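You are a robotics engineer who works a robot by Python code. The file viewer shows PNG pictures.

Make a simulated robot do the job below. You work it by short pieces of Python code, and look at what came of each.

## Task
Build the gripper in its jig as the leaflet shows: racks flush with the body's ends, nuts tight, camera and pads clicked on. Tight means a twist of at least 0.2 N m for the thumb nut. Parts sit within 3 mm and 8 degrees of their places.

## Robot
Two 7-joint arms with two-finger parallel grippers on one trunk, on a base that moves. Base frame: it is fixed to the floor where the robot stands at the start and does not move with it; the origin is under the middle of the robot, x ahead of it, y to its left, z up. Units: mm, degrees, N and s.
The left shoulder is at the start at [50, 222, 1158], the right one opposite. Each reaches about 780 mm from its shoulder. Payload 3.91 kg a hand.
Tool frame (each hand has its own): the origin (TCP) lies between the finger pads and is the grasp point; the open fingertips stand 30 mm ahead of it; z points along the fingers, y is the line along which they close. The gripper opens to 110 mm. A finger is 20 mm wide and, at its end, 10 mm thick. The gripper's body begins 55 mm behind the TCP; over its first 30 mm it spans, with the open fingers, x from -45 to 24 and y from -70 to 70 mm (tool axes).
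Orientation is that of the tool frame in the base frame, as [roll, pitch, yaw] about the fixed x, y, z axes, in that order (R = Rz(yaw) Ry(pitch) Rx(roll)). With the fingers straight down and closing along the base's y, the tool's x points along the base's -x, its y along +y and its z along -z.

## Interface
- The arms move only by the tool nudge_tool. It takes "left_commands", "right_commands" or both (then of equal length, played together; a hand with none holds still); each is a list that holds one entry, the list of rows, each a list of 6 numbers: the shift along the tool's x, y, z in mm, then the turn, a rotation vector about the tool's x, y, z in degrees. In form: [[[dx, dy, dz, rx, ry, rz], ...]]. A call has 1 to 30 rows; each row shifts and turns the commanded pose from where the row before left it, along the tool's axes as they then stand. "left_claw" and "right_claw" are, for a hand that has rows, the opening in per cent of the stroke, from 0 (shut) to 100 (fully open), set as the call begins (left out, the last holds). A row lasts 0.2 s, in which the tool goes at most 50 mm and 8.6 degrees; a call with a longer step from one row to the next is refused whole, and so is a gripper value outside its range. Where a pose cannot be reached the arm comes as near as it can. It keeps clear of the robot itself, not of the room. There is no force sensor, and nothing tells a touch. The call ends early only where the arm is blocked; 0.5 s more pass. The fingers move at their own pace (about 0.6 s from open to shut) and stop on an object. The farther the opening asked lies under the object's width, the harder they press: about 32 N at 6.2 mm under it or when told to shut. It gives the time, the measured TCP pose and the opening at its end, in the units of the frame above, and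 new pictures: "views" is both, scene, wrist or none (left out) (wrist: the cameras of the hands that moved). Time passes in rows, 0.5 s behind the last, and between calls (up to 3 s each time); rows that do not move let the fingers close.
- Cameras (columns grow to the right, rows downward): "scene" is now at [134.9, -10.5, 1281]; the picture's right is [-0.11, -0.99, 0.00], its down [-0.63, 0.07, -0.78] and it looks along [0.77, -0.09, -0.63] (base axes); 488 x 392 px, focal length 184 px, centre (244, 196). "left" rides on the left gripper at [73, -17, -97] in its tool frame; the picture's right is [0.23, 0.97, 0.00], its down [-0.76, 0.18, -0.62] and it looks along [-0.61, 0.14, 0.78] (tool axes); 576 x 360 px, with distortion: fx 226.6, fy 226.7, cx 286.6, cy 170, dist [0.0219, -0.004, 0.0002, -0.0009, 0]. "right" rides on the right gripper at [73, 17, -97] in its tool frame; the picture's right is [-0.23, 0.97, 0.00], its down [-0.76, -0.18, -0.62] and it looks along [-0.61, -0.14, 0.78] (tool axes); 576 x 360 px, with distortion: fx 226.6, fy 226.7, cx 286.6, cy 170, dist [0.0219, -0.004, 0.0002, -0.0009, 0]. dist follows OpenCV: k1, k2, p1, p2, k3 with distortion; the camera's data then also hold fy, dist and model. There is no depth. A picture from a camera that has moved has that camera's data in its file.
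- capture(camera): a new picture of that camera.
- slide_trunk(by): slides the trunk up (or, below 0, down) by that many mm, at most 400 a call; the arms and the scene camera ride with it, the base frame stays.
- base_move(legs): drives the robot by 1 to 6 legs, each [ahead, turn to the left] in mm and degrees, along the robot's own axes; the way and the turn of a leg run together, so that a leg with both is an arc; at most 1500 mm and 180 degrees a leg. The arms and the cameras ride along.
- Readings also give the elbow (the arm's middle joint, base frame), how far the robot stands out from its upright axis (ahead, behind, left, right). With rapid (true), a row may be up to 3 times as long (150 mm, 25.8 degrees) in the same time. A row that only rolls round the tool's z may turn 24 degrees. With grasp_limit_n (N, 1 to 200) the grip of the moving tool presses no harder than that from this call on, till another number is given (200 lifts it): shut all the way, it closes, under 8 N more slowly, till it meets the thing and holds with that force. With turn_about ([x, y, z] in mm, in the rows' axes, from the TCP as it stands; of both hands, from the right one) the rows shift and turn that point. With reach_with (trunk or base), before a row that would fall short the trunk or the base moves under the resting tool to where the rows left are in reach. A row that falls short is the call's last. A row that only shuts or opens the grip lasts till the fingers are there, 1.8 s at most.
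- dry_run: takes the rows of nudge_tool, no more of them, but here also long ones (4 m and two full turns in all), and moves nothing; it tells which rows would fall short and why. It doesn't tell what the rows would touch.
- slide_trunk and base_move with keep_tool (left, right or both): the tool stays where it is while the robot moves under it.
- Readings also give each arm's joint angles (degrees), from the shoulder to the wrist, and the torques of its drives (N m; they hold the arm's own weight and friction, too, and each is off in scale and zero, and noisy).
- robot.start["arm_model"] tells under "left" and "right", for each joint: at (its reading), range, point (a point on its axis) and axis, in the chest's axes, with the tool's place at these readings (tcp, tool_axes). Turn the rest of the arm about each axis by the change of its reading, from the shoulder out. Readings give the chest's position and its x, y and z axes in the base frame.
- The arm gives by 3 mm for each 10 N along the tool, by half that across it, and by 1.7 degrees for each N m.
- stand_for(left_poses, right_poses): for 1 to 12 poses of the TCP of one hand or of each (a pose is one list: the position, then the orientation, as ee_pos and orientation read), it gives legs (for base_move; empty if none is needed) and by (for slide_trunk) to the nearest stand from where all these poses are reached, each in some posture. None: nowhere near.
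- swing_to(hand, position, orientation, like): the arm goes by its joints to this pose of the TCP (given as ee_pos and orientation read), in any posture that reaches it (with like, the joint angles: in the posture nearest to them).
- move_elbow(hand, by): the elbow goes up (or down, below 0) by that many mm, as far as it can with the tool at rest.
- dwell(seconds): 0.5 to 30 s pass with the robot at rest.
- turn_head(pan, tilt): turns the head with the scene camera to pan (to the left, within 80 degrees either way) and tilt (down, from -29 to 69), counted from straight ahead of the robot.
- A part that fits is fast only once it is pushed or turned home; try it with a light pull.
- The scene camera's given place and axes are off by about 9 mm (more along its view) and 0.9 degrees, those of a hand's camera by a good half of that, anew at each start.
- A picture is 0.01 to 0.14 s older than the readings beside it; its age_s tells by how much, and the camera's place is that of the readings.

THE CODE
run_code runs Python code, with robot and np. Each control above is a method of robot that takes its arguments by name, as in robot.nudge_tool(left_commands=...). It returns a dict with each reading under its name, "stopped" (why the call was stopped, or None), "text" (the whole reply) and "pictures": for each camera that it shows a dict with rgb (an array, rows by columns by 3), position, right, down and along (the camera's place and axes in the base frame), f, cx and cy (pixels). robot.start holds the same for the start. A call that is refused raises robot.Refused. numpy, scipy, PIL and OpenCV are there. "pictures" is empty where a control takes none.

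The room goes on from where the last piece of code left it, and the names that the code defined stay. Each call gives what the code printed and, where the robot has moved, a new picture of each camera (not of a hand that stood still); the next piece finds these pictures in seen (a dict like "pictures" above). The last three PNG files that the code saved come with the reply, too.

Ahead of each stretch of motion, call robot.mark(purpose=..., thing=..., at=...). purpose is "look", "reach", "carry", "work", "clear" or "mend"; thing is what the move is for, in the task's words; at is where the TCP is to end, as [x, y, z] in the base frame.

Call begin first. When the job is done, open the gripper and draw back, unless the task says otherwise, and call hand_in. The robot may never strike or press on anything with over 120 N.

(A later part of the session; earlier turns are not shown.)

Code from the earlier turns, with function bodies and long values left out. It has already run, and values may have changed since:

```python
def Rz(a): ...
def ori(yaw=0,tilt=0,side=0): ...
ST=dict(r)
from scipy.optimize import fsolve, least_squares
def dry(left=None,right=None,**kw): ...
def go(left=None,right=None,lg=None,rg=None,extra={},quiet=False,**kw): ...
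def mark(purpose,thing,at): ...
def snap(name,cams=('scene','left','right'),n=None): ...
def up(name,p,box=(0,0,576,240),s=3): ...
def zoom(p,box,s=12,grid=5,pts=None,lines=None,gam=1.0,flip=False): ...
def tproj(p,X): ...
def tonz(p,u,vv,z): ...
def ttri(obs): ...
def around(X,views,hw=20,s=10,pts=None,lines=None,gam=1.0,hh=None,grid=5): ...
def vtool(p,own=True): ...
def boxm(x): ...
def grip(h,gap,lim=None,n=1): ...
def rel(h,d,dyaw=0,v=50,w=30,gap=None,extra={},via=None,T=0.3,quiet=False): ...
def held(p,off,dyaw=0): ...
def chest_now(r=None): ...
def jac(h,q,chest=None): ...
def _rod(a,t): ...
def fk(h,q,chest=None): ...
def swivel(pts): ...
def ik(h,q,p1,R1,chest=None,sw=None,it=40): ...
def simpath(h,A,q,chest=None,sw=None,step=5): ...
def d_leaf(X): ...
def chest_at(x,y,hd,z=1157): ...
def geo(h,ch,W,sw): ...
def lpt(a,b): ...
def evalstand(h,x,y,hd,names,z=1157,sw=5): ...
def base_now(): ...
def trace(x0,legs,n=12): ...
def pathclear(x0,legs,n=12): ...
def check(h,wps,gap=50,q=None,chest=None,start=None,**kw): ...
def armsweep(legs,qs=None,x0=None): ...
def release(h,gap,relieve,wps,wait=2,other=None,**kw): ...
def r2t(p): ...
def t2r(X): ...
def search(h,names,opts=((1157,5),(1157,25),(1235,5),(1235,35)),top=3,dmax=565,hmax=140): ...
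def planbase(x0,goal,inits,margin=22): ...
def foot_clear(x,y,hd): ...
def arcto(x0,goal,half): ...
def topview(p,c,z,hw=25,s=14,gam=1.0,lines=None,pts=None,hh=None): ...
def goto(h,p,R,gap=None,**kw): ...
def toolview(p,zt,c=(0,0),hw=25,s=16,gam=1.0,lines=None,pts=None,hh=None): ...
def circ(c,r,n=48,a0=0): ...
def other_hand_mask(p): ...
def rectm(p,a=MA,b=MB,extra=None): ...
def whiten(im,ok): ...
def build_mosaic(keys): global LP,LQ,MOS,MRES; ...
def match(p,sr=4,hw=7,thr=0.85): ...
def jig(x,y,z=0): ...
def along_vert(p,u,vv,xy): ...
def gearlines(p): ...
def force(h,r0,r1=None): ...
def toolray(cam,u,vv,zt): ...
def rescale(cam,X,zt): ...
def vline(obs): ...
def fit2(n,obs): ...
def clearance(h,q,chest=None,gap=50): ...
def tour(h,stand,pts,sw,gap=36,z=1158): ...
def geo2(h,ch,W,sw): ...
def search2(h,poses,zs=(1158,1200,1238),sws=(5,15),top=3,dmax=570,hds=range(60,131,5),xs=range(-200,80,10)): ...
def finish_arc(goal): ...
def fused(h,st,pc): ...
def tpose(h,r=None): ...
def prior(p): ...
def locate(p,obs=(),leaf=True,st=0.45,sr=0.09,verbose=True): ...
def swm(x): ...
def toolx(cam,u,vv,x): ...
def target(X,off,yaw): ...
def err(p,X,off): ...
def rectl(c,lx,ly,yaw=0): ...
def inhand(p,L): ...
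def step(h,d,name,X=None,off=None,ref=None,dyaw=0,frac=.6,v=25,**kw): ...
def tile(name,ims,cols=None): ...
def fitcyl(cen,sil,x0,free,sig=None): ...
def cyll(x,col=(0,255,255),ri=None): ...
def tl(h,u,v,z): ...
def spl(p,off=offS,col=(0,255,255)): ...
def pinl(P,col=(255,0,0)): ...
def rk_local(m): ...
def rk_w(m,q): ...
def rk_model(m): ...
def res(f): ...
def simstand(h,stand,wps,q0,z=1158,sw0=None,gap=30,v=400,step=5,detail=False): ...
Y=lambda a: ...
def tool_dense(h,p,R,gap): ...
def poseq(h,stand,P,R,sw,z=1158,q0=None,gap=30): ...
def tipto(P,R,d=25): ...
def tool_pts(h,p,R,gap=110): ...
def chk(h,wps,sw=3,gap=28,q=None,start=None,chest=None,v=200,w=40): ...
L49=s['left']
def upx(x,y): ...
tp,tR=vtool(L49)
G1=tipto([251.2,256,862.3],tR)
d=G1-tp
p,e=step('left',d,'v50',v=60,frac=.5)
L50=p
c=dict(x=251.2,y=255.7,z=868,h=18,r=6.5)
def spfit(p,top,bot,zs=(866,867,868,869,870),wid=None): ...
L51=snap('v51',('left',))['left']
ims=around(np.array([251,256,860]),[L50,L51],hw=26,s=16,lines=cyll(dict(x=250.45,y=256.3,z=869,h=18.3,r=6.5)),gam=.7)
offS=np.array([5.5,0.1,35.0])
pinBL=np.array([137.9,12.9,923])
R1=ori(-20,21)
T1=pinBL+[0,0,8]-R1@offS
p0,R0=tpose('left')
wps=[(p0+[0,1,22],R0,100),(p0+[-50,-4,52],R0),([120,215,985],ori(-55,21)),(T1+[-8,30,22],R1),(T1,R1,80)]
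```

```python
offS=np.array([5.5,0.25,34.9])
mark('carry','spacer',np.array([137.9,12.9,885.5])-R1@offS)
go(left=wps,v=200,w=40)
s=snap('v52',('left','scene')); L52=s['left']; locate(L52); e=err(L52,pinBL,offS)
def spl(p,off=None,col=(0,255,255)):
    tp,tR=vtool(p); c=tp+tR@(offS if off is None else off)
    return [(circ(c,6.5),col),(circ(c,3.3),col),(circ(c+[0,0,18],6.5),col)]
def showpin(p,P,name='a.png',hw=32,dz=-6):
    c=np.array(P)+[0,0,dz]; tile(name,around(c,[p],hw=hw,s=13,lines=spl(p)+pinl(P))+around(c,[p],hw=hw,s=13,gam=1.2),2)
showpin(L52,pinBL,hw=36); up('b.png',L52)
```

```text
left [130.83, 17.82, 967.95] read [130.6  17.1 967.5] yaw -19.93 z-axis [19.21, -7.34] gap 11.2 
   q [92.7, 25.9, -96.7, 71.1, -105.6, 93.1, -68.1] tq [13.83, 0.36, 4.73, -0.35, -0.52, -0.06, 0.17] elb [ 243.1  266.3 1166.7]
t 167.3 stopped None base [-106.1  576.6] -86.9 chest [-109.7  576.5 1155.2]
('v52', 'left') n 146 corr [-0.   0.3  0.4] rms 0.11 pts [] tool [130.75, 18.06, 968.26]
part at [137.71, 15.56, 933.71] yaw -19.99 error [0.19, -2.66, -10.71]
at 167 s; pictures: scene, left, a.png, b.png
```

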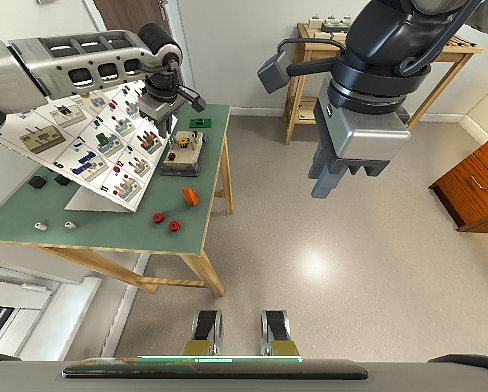

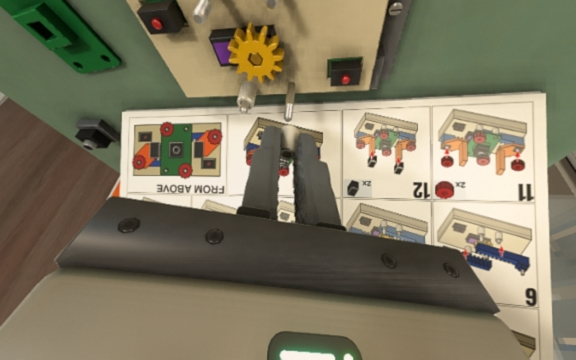

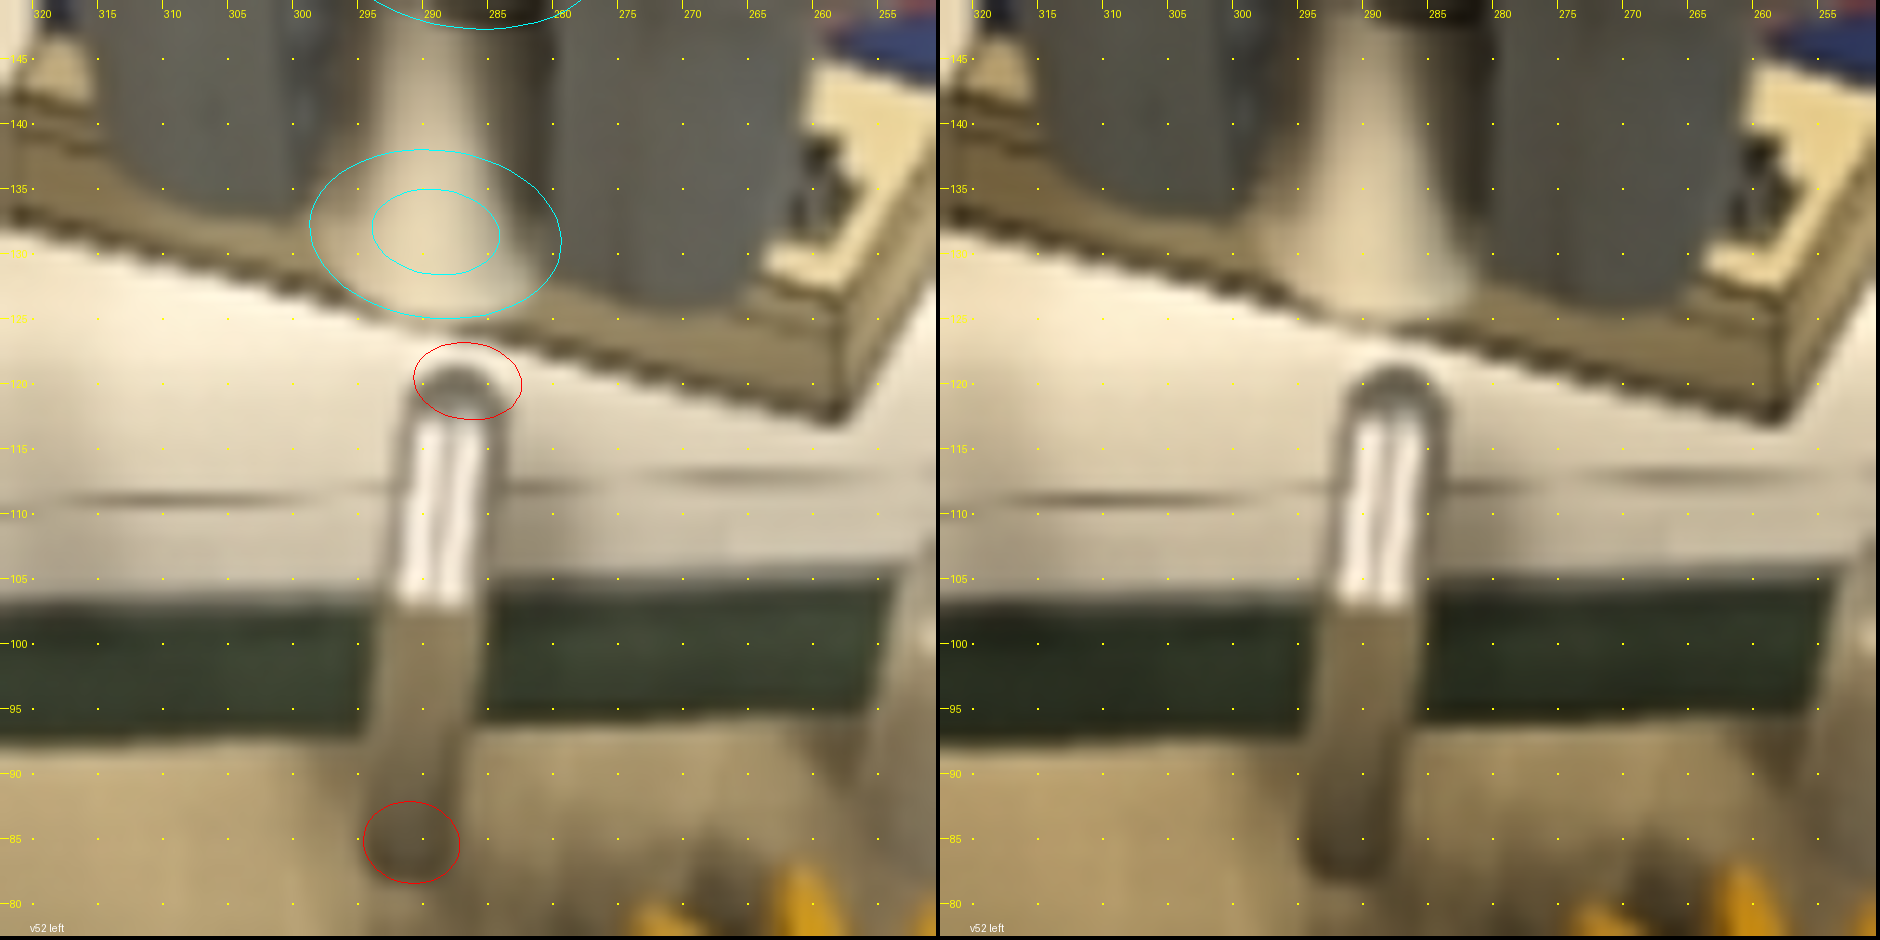

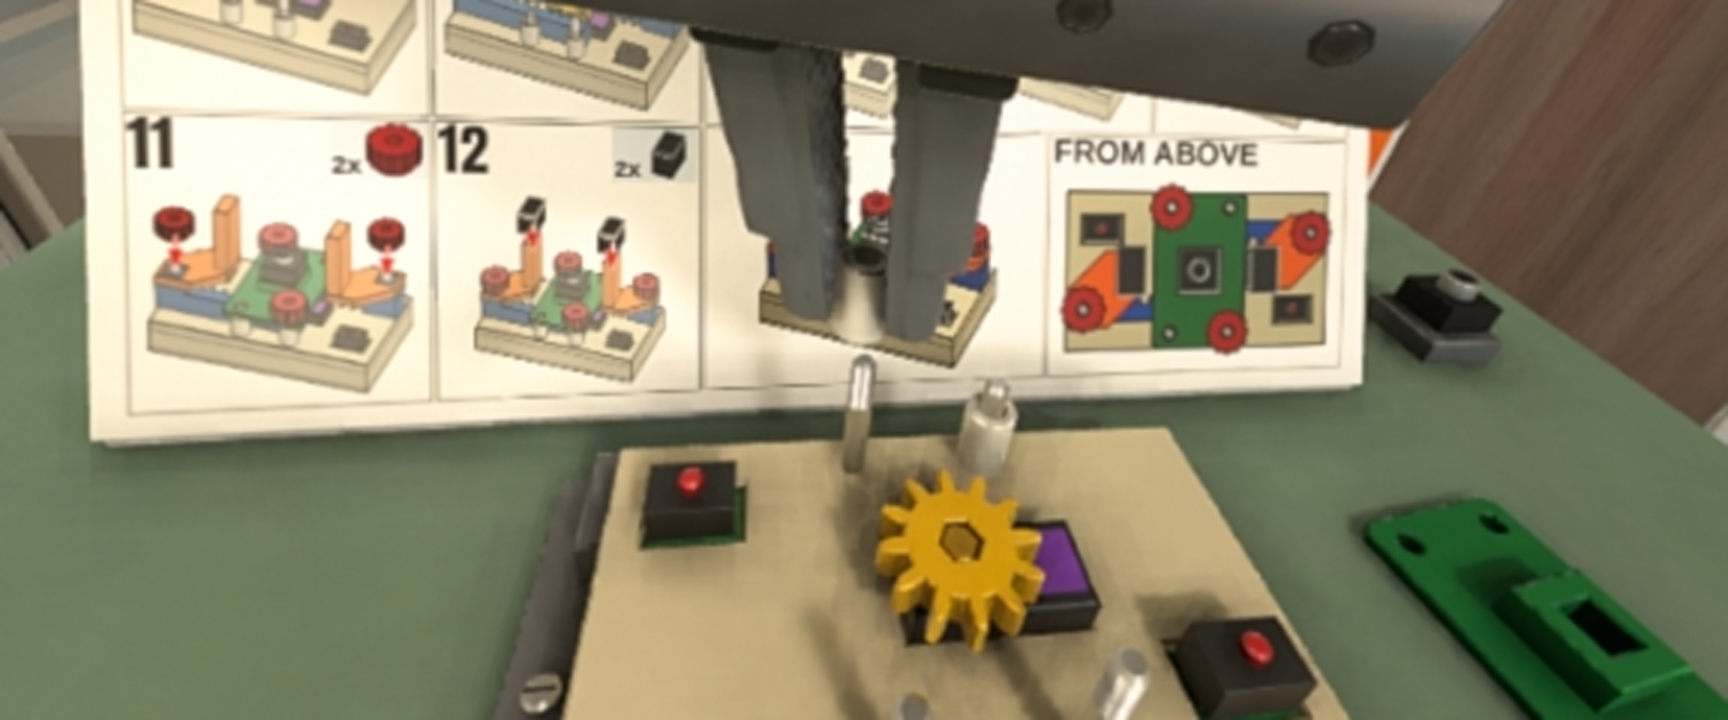

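```python
def pinfit(p,top,basefront,P):
    def res(f):
        r=list(tproj(p,f)[0]-top); X=tonz(p,*basefront,885.5); r.append((np.hypot(*(X-f)[:2])-3)*1.2); return np.r_[r,(f-P)*[.25,.1,.1]]
    s=least_squares(res,np.array(P,float)); print('pin',np.round(s.x,2).tolist(),np.round(s.fun,2)); return s.x
pinBL=pinfit(L52,(287.3,119.3),(291.2,81.5),[137.9,12.9,922.5])
e=err(L52,pinBL,offS)
p,e=step('left',e+[0,0,1.5],'v53',pinBL,offS,ref=L52,v=30); L53=p; showpin(p,pinBL)
```

```text
pin [138.02, 13.38, 922.07] [-0.   0.  -0.   0.   0.1 -0. ]
part at [137.71, 15.56, 933.71] yaw -19.99 error [0.31, -2.18, -11.64]
left [130.2, 15.76, 957.17] read [130.8  15.5 957.8] yaw -19.91 z-axis [19.17, -7.4] gap 11.2 
   q [91.6, 25.3, -97.1, 70.0, -106.2, 91.9, -68.2] tq [14.07, -1.24, 5.1, 0.07, -0.39, -0.1, 0.2] elb [ 243.   268.8 1158.4]
t 168.6 stopped None base [-106.1  576.6] -86.9 chest [-109.6  576.6 1155.2]
('v53', 'left') n 135 corr [ 0.4  0.  -0.2] rms 0.11 pts [] tool [130.57, 15.73, 956.92]
part at [137.53, 13.24, 922.36] yaw -20.05 error [0.49, 0.13, -0.3]
force ([1.4, -0.5, -0.9], -0.03)
at 169 s; pictures: scene, left, a.png
```

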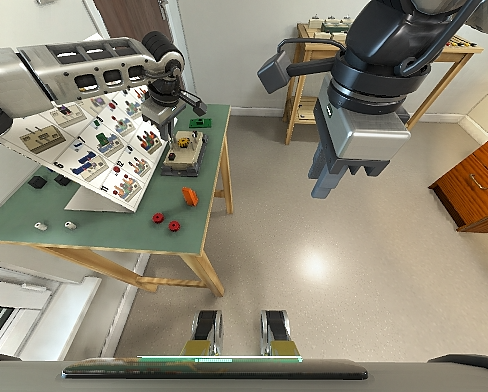

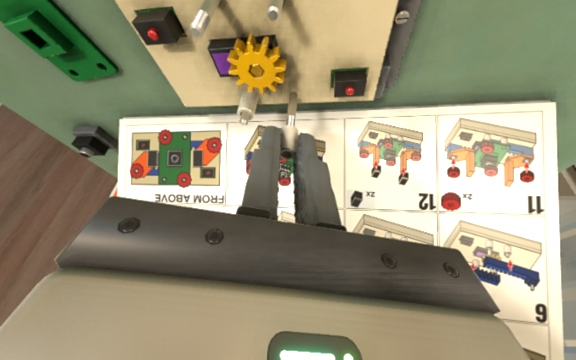

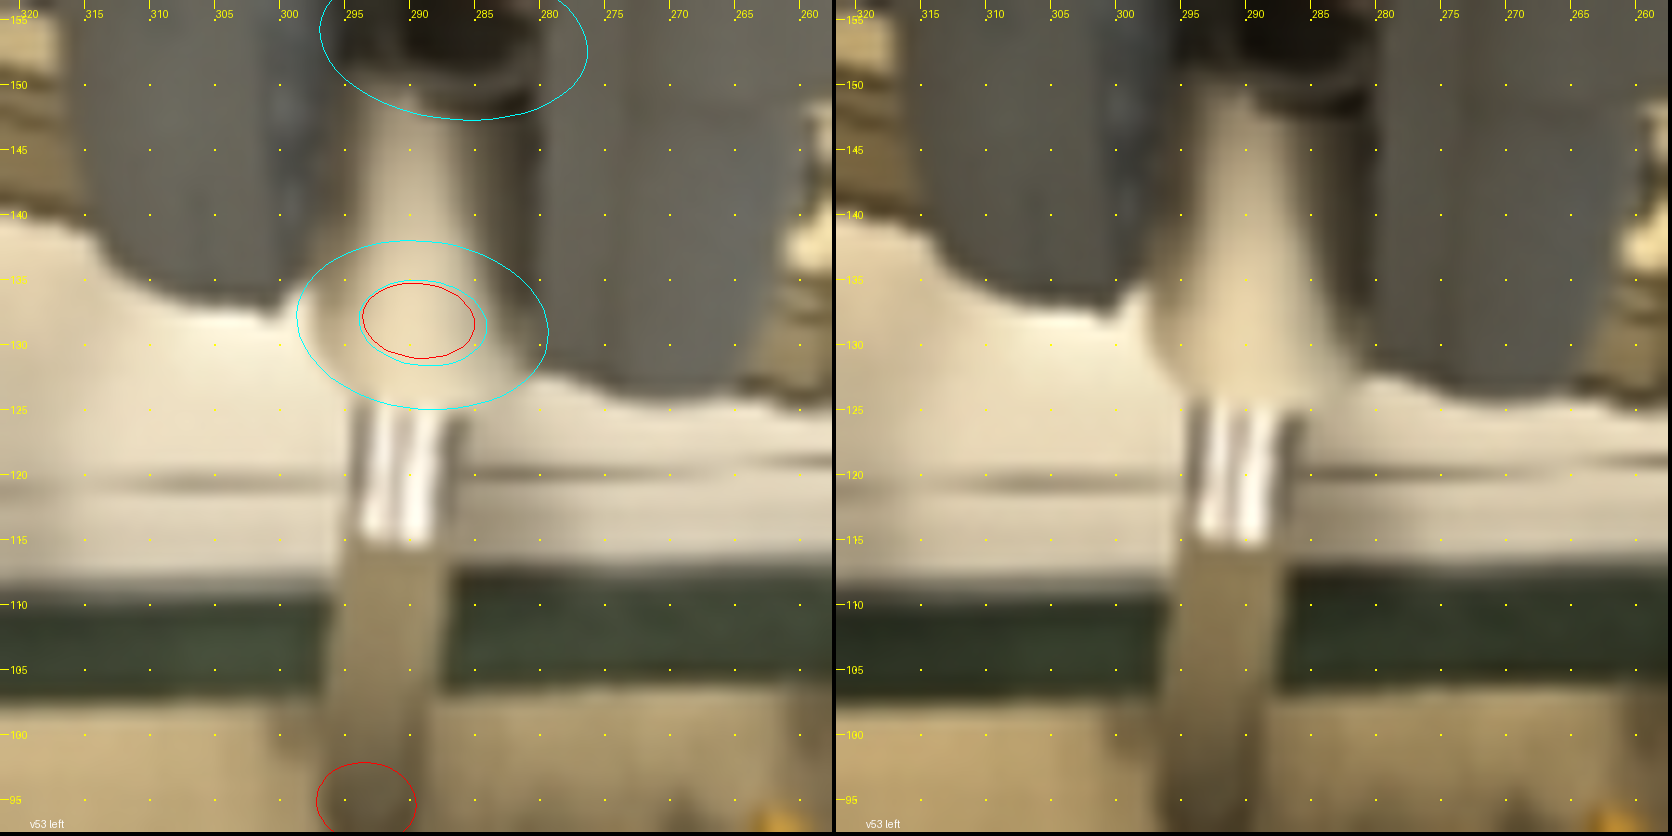

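```python
p,e=step('left',[0.5,0.0,-4.0],'v54',pinBL,offS,ref=L53,v=20); L54=p; showpin(p,pinBL)
```

```text
left [130.74, 14.44, 953.11] read [132.3  14.4 952.6] yaw -20.02 z-axis [19.21, -7.34] gap 11.2 
   q [91.2, 25.2, -97.2, 69.6, -106.3, 91.6, -68.4] tq [13.75, -1.55, 4.97, 0.12, -0.5, -0.25, 0.14] elb [ 241.9  268.9 1162.3]
t 169.5 stopped None base [-106.1  576.6] -86.9 chest [-109.7  576.6 1155.2]
('v54', 'left') n 134 corr [0.2 0.8 0.7] rms 0.11 pts [] tool [130.88, 15.15, 953.81]
part at [137.86, 12.69, 919.26] yaw -20.06 error [0.16, 0.68, 2.81]
force ([-0.1, 0.9, 0.8], 0.07)
at 170 s; pictures: scene, left, a.png
```

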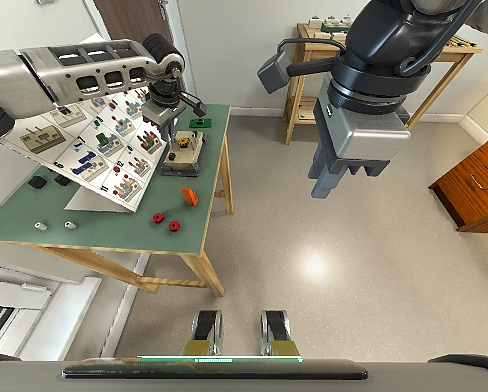

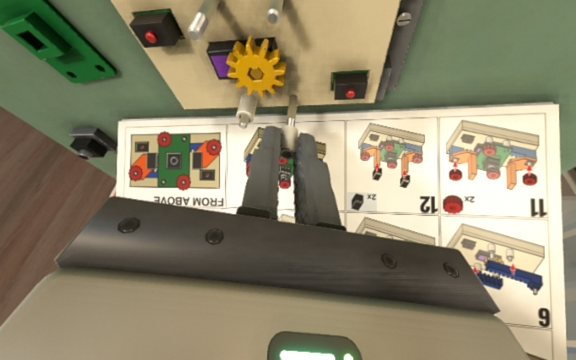

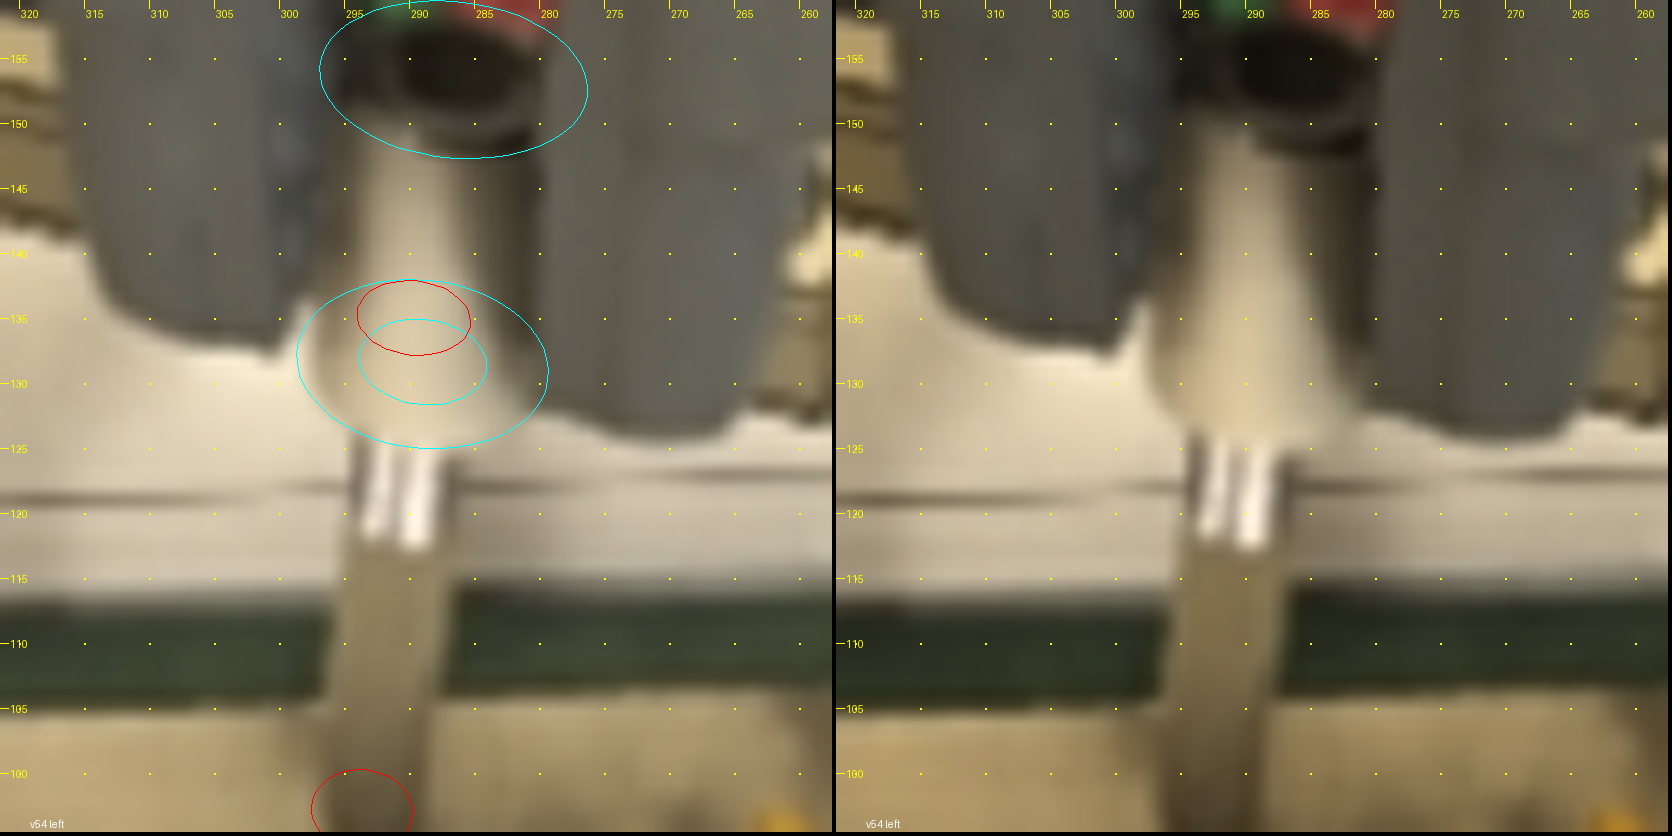

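```python
def about(h,off,d,dyaw,start=None):
    p,R=start or tpose(h); R1=Rz(dyaw)@R; return p+R@off+np.array(d,float)-R1@off,R1
rel('left',[0,0.5,-5],v=30,quiet=True); f=force('left',L53['st']); print(f, tpose('left')[0])
if f[0][2]<5:
    z0=(tpose('left')[0]+tpose('left')[1]@offS)[2]+.5
    go(left=[about('left',offS,[0,0,-6],12),about('left',offS,[0,0,-13],25),about('left',offS,[0,0,886-z0],25)],v=40,w=40,T=.3)
    p=snap('v55',('left',))['left']; locate(p); e=err(p,[138,13.4,885.5],offS); print(force('left',L53['st'])); showpin(p,pinBL,dz=-22,hw=40); L55=p
```

```text
([-1.4, 0.3, 1.0], 0.03) [131.1  15.7 947.9]
left [130.4, 11.76, 921.42] read [131.8  11.7 922. ] yaw 4.94 z-axis [20.44, 1.75] gap 11.2 
   q [86.9, 17.6, -96.8, 54.3, -104.3, 95.1, -51.3] tq [13.46, -0.19, 4.56, -0.63, -0.21, -0.05, 0.07] elb [ 203.3  254.9 1137.4]
t 172.2 stopped None base [-106.1  576.6] -86.9 chest [-109.8  576.6 1155.2]
('v55', 'left') n 91 corr [-0.3  0.2  0.1] rms 0.12 pts [] tool [130.14, 11.84, 921.61]
part at [137.44, 12.72, 887.06] yaw 4.76 error [0.56, 0.68, -1.56]
([-0.8, -0.7, 1.6], 0.12)
at 172 s; pictures: scene, left, a.png
```

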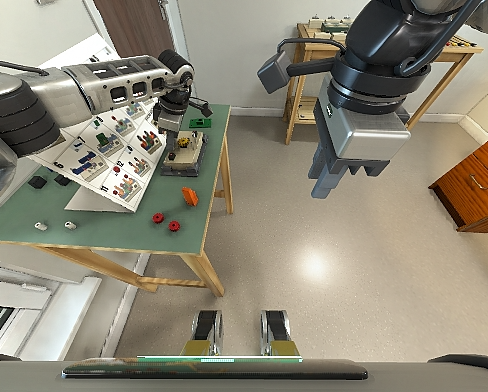

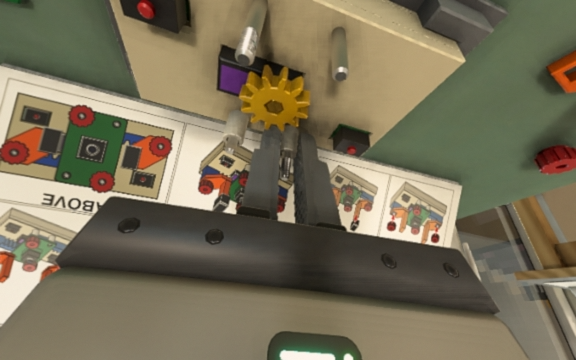

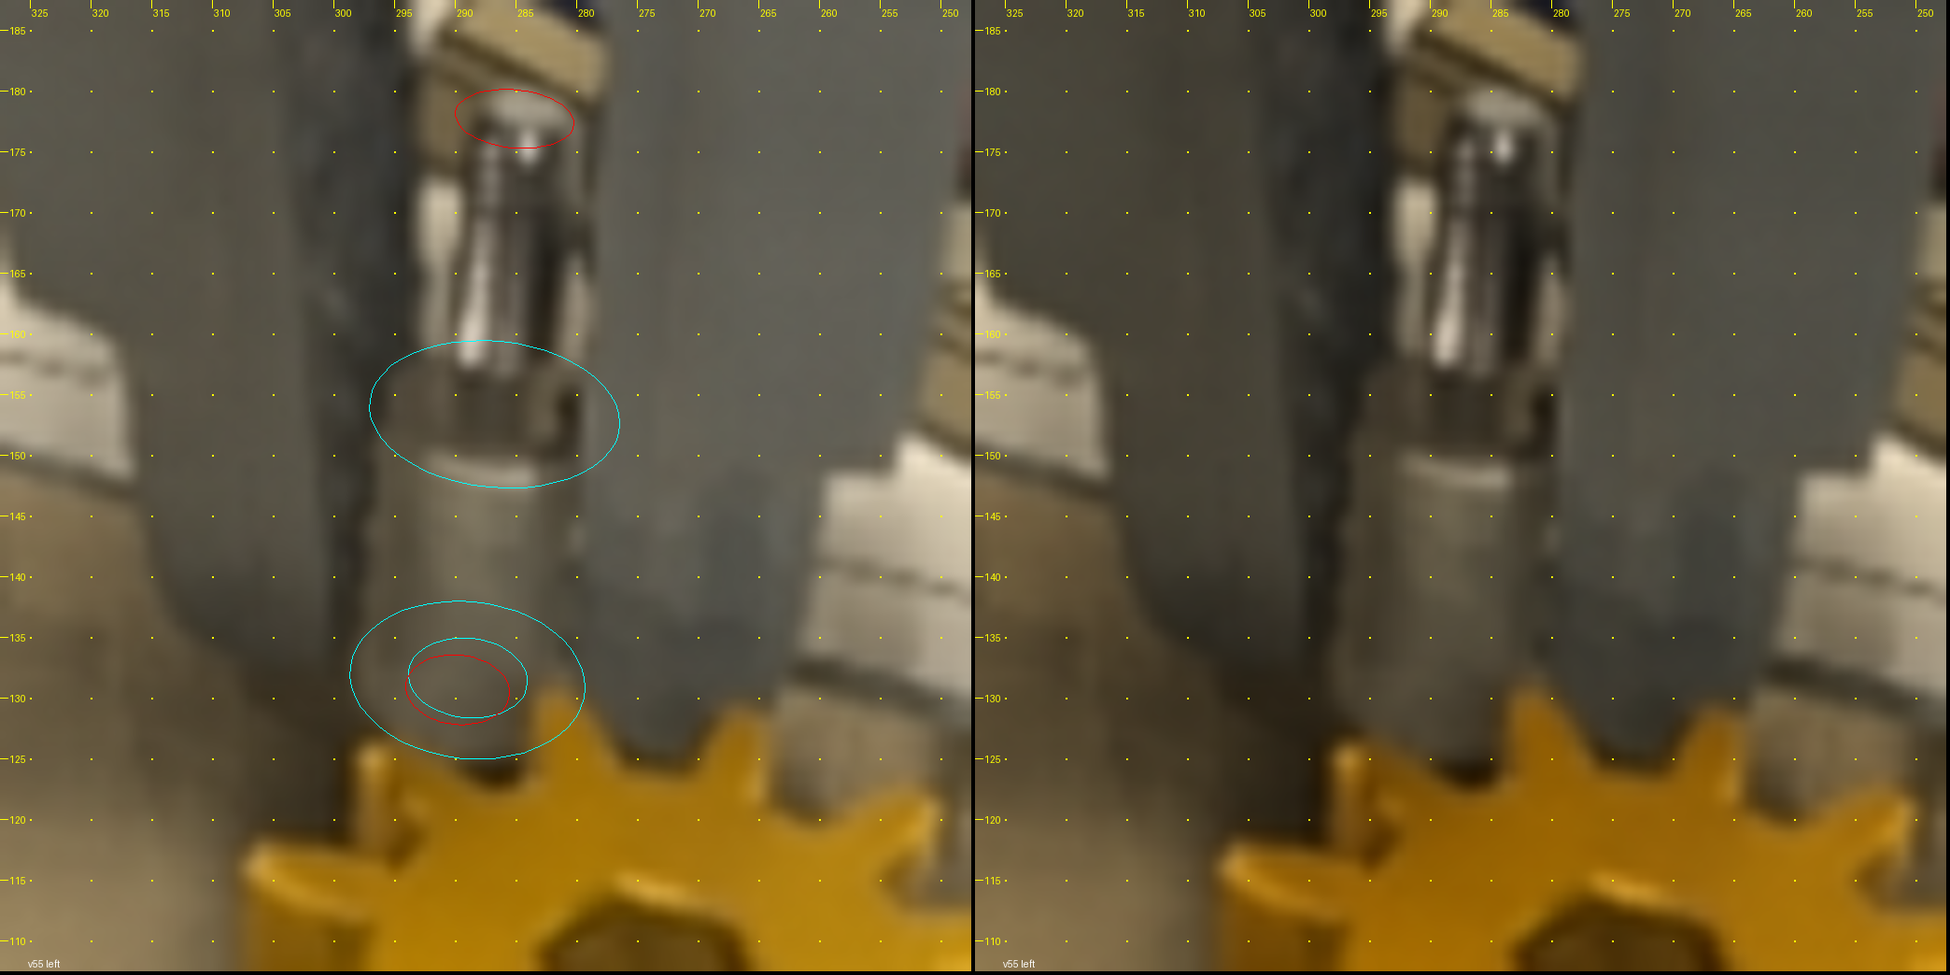

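```python
p0,R0=tpose('left'); Rs=ori(-88,16); G=tipto([322.3,274.8,862.5],Rs)
wps=[(p0+[-3,0,50],R0,100),([115,130,995],ori(-30,20)),([135,225,985],ori(-60,20)),([205,268,945],ori(-82,20)),(G+[-40,4,40],Rs),(G+[0,0,29],Rs,100)]
check('left',wps+[(G,Rs)],gap=27,v=200,w=45); t=dry(left=wps+[(G,Rs)],v=200,w=45)
if 'every row' in t:
    mark('clear','spacer',p0+[-3,0,50]); mark('reach','spacer',G)
    release('left',27,[0,0,0],wps,v=200,w=45)
    s=snap('v56',('left','scene')); L56=s['left']; locate(L56)
    c=dict(x=322.3,y=274.8,z=868.5,h=18,r=6.5)
    tile('a.png',around(np.array([322,275,860]),[L56],hw=30,s=14,lines=cyll(c))+around(np.array([322,275,860]),[L56],hw=30,s=14),2)
    zoom(s['scene'],(150,115,220,185),s=12,grid=10).save('b.png')
```

```text
left ik err 0.1 0.0 clear arm/tool/wall [ 43.5  19.1 106.9] joint margins [74. 41. 40.  2. 50. 15. 19.] end q [  87.  101. -107.  126. -109.   60. -153.] elbow [ 407.7  596.5 1151.3]
rows 20 every row is in reach
Traceback (most recent call last):
  File "code121", line 6, in <module>
    release('left',27,[0,0,0],wps,v=200,w=45)
    ~~~~~~~^^^^^^^^^^^^^^^^^^^^^^^^^^^^^^^^^^
  File "code43", line 15, in release
    r=upd(robot.nudge_tool(**{h+'_commands':[rows[i:i+30]],h+'_claw':gap/1.1}))
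          ~~~~~~~~~~~~~~~~^^^^^^^^^^^^^^^^^^^^^^^^^^^^^^^^^^^^^^^^^^^^^^^^^^^^
Refused: row 8 steps farther than a row can; nothing moved
at 172 s; pictures: scene
```

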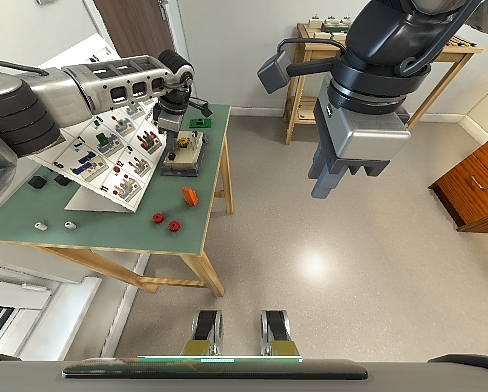

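```python
mark('clear','spacer',wps[0][0])
release('left',27,[0,0,0],[wps[0]],v=120)
L56a=snap('v56a',('left',))['left']; locate(L56a)
mark('reach','spacer',G)
go(left=wps[1:],v=200,w=40)
s=snap('v56',('left','scene')); L56=s['left']; locate(L56)
c=dict(x=322.3,y=274.8,z=868.5,h=18,r=6.5)
tile('a.png',around(np.array([322,275,860]),[L56],hw=30,s=14,lines=cyll(c))+around(np.array([322,275,860]),[L56],hw=30,s=14),2)
up('b.png',L56a)
```

```text
left [127.44, 13.37, 970.38] read [127.6  11.8 971. ] yaw 4.93 z-axis [20.42, 1.68] gap 27.0 
   q [91.6, 18.4, -95.3, 56.4, -102.4, 100.1, -51.7] tq [14.9, 0.61, 4.27, -0.14, -0.33, 0.21, 0.15] elb [ 210.2  255.9 1164.3]
t 174.2 stopped None base [-106.1  576.6] -86.9 chest [-109.7  576.5 1155.2]
('v56a', 'left') n 131 corr [ 0.4 -0.   0.1] rms 0.11 pts [] tool [127.9, 13.21, 970.53]
left [324.05, 279.73, 915.99] read [325.6 278.7 916.1] yaw -88.04 z-axis [0.66, -15.73] gap 27.0 
   q [86.3, 102.5, -99.7, 126.8, -104.7, 64.4, -154.0] tq [2.82, 1.03, 4.74, 1.02, -0.23, -0.44, 0.19] elb [ 407.3  601.2 1156.9]
t 178.1 stopped None base [-106.1  576.6] -86.9 chest [-109.3  576.6 1156.3]
('v56', 'left') no landmarks; tool [324.05, 279.73, 916.0]
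at 178 s; pictures: scene, left, a.png, b.png
```

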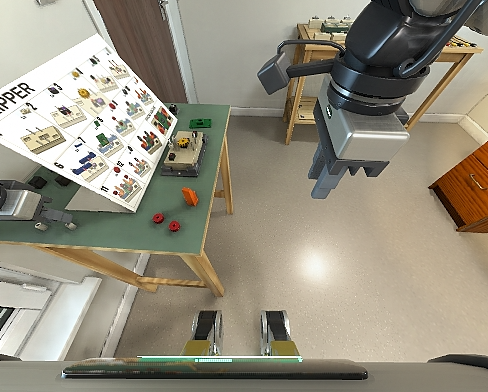

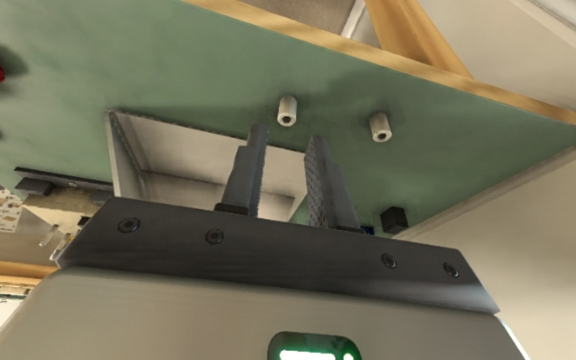

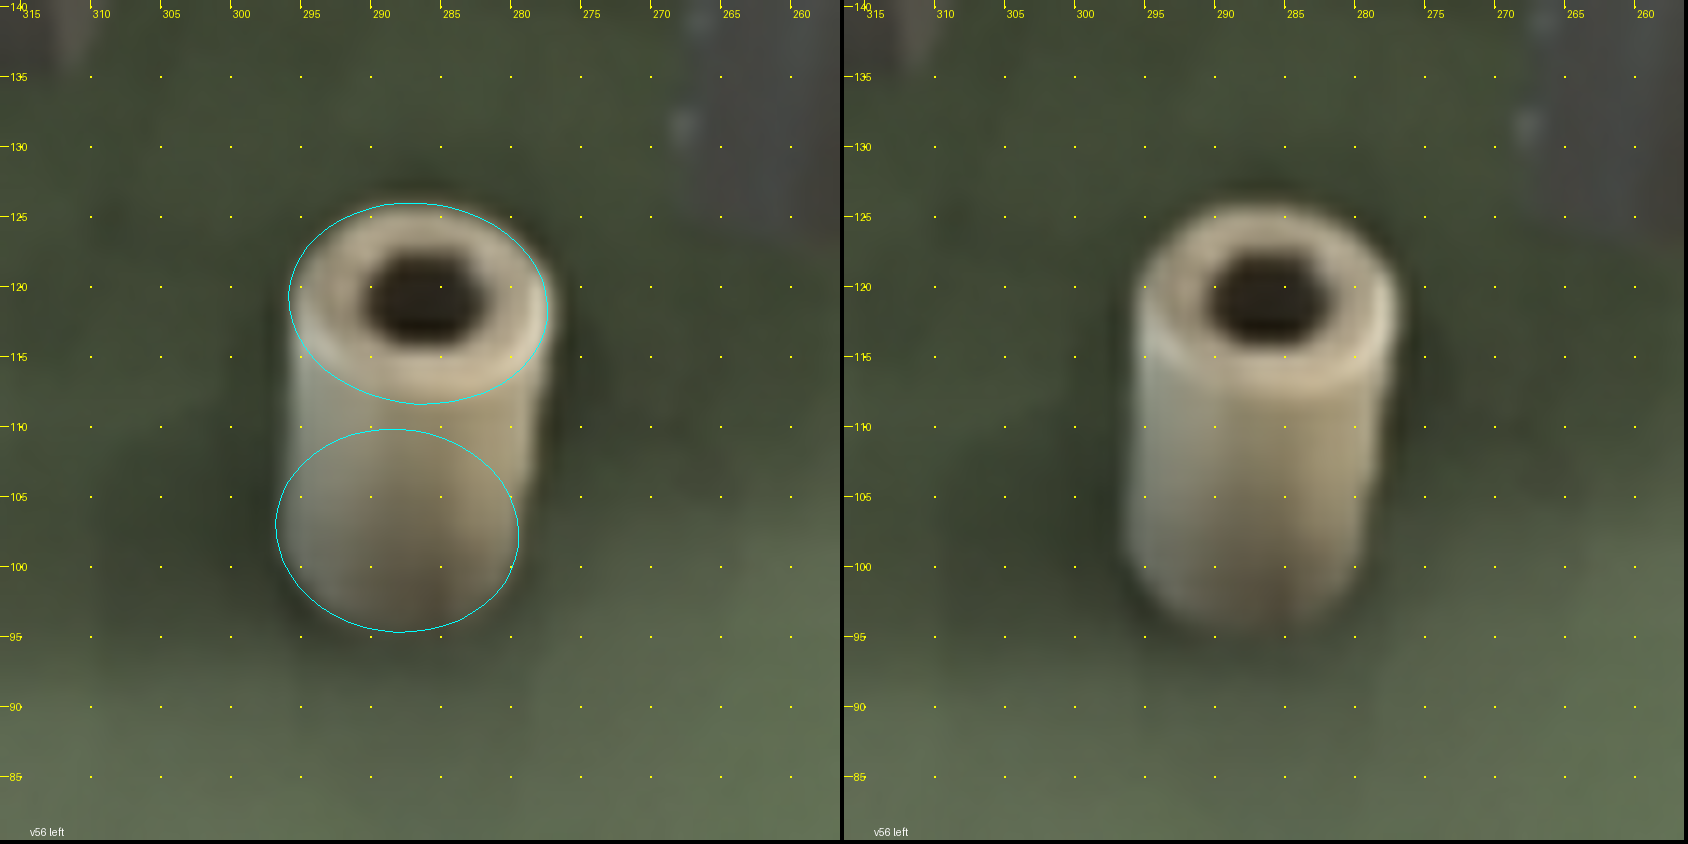

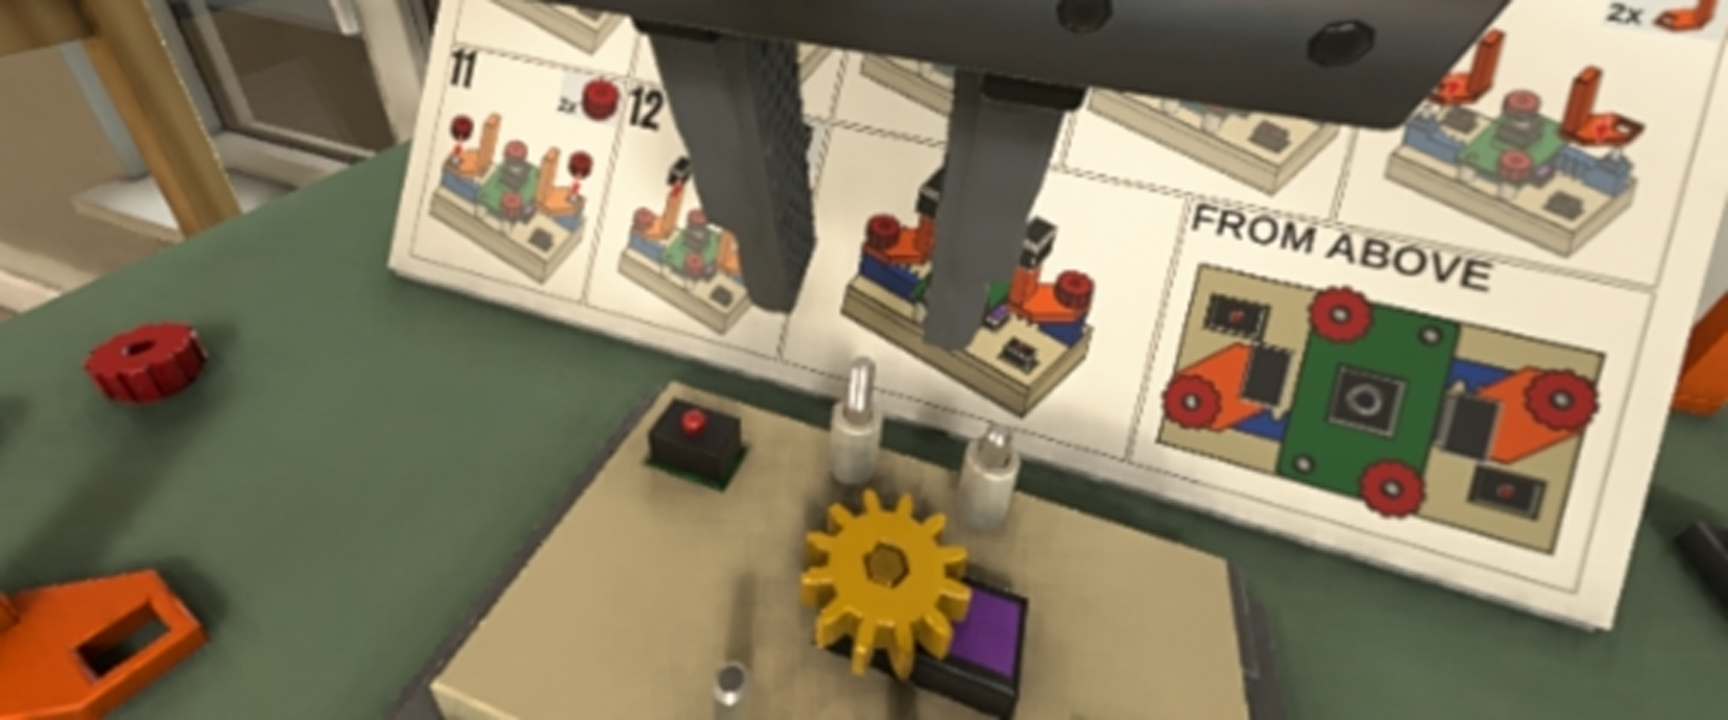

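```python
X=tonz(L56,286.1,119.1,869); print(X)
tp,tR=vtool(L56); d=tipto([X[0],X[1]+.5,862.5],tR)-tp; print(d)
p,e=step('left',d,'v57',v=60,frac=.5); L57=p
c=dict(x=X[0],y=X[1],z=869,h=18,r=6.5)
tile('a.png',around(X-[0,0,8],[p],hw=26,s=16,lines=cyll(c))+around(X-[0,0,8],[p],hw=26,s=16,gam=.8),2)
```

```text
[321.9 275.1 869. ]
[ -2.5   2.7 -29.5]
left [320.94, 283.68, 885.4] read [321.1 282.6 885.9] yaw -87.84 z-axis [0.79, -15.73] gap 27.0 
   q [82.8, 101.2, -103.4, 126.2, -109.5, 58.6, -151.2] tq [2.81, 1.2, 4.69, 0.96, -0.21, -0.44, 0.08] elb [ 406.5  596.1 1157.3]
t 179.3 stopped None base [-106.1  576.6] -86.9 chest [-109.3  576.6 1156.3]
('v57', 'left') no landmarks; tool [320.94, 283.67, 885.41]
at 179 s; pictures: scene, left, a.png
```

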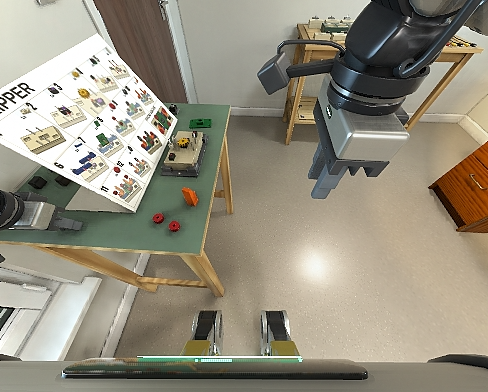

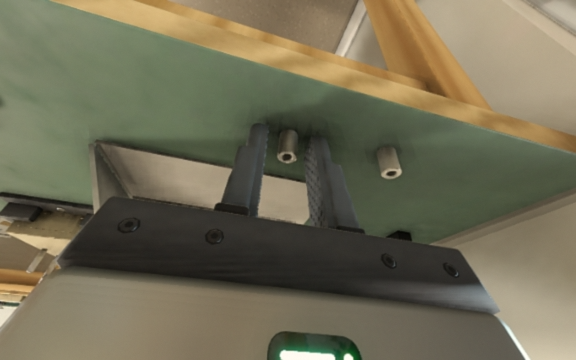

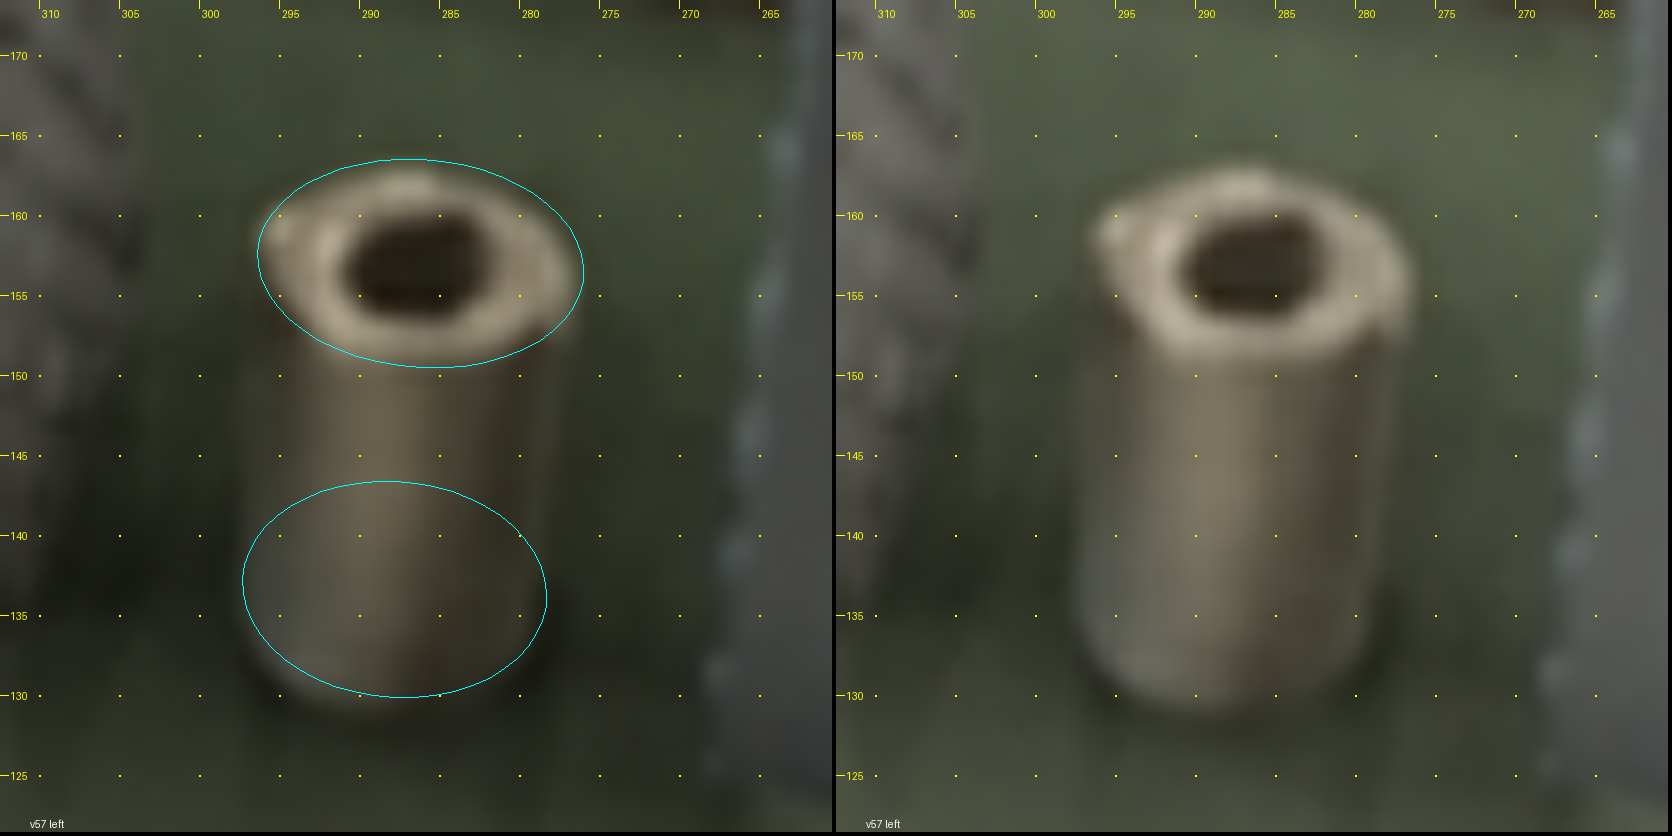

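```python
spfit(L57,(286.5,156.8),(288.5,129.1),zs=(868,869,870))
grip('left',0)
L58=snap('v58',('left',))['left']; locate(L58)
tp,tR=vtool(L57); c=tonz(L57,286.5,156.8,869); offS=tR.T@(c-[0,0,18]-tp)+[0.1,0,0.05]; offS[1]=0.25; print(offS)
pinFL=np.array([71.2,13.3,912.3]); R1=ori(-25,16); T1=pinFL+[0,0,9]-R1@offS; p0,R0=tpose('left')
wps=[(p0+[0,1,24],R0,100),(p0+[-50,-2,45],R0),([205,262,945],ori(-80,16)),([135,205,985],ori(-60,16)),(T1+[8,35,28],R1),(T1,R1,80)]
check('left',wps,gap=13,v=200,w=40); t=dry(left=wps,v=200,w=40)
if 'every row' in t and ST['left_finger_gap']>10:
    mark('carry','spacer',np.array([71.2,13.3,885.5])-R1@offS)
    go(left=wps,v=200,w=40)
    s=snap('v59',('left',)); L59=s['left']; locate(L59); e=err(L59,pinFL,offS); showpin(L59,pinFL,hw=36,dz=4)
```

```text
868 [322.27, 274.35, 868.0] h 18.55  top in tool [-4.21, 0.91, 19.32] bottom [0.75, 0.84, 36.63]
869 [322.02, 275.54, 869.0] h 18.30  top in tool [-3.34, 0.71, 18.03] bottom [1.62, 0.63, 35.33]
870 [321.76, 276.73, 870.0] h 18.00  top in tool [-2.46, 0.5, 16.74] bottom [2.5, 0.42, 34.04]
left [320.94, 283.75, 885.26] read [321.1 282.7 885.7] yaw -87.86 z-axis [0.79, -15.71] gap 11.0 
   q [82.8, 101.2, -103.4, 126.2, -109.5, 58.6, -151.2] tq [3.19, 1.31, 4.51, 1.12, -0.26, -0.37, 0.13] elb [ 406.5  596.1 1157.3]
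t 179.9 stopped None base [-106.1  576.6] -86.9 chest [-109.3  576.6 1156.3]
('v58', 'left') no landmarks; tool [320.94, 283.74, 885.27]
[ 1.7  0.2 35.4]
left ik err 0.0 0.0 clear arm/tool/wall [ 37.9  14.7 106.4] joint margins [77. 41. 44.  5. 54. 18. 20.] end q [  89.   18.  -93.   67. -104.   93.  -70.] elbow [ 206.5  255.4 1152.4]
rows 17 every row is in reach
left [61.73, 16.85, 957.46] read [ 62.2  16.7 957.7] yaw -25.46 z-axis [14.36, -7.05] gap 11.0 
   q [91.6, 18.1, -96.4, 67.2, -101.5, 90.6, -69.2] tq [14.03, 0.33, 4.76, -0.17, -0.41, -0.08, 0.18] elb [ 202.8  254.8 1164.8]
t 183.8 stopped None base [-106.1  576.6] -86.9 chest [-109.3  576.6 1156.4]
('v59', 'left') n 70 corr [0.2 0.1 0.1] rms 0.09 pts [] tool [61.89, 16.95, 957.52]
part at [69.36, 13.53, 923.06] yaw -25.39 error [1.84, -0.23, -10.76]
at 184 s; pictures: scene, left, a.png
```

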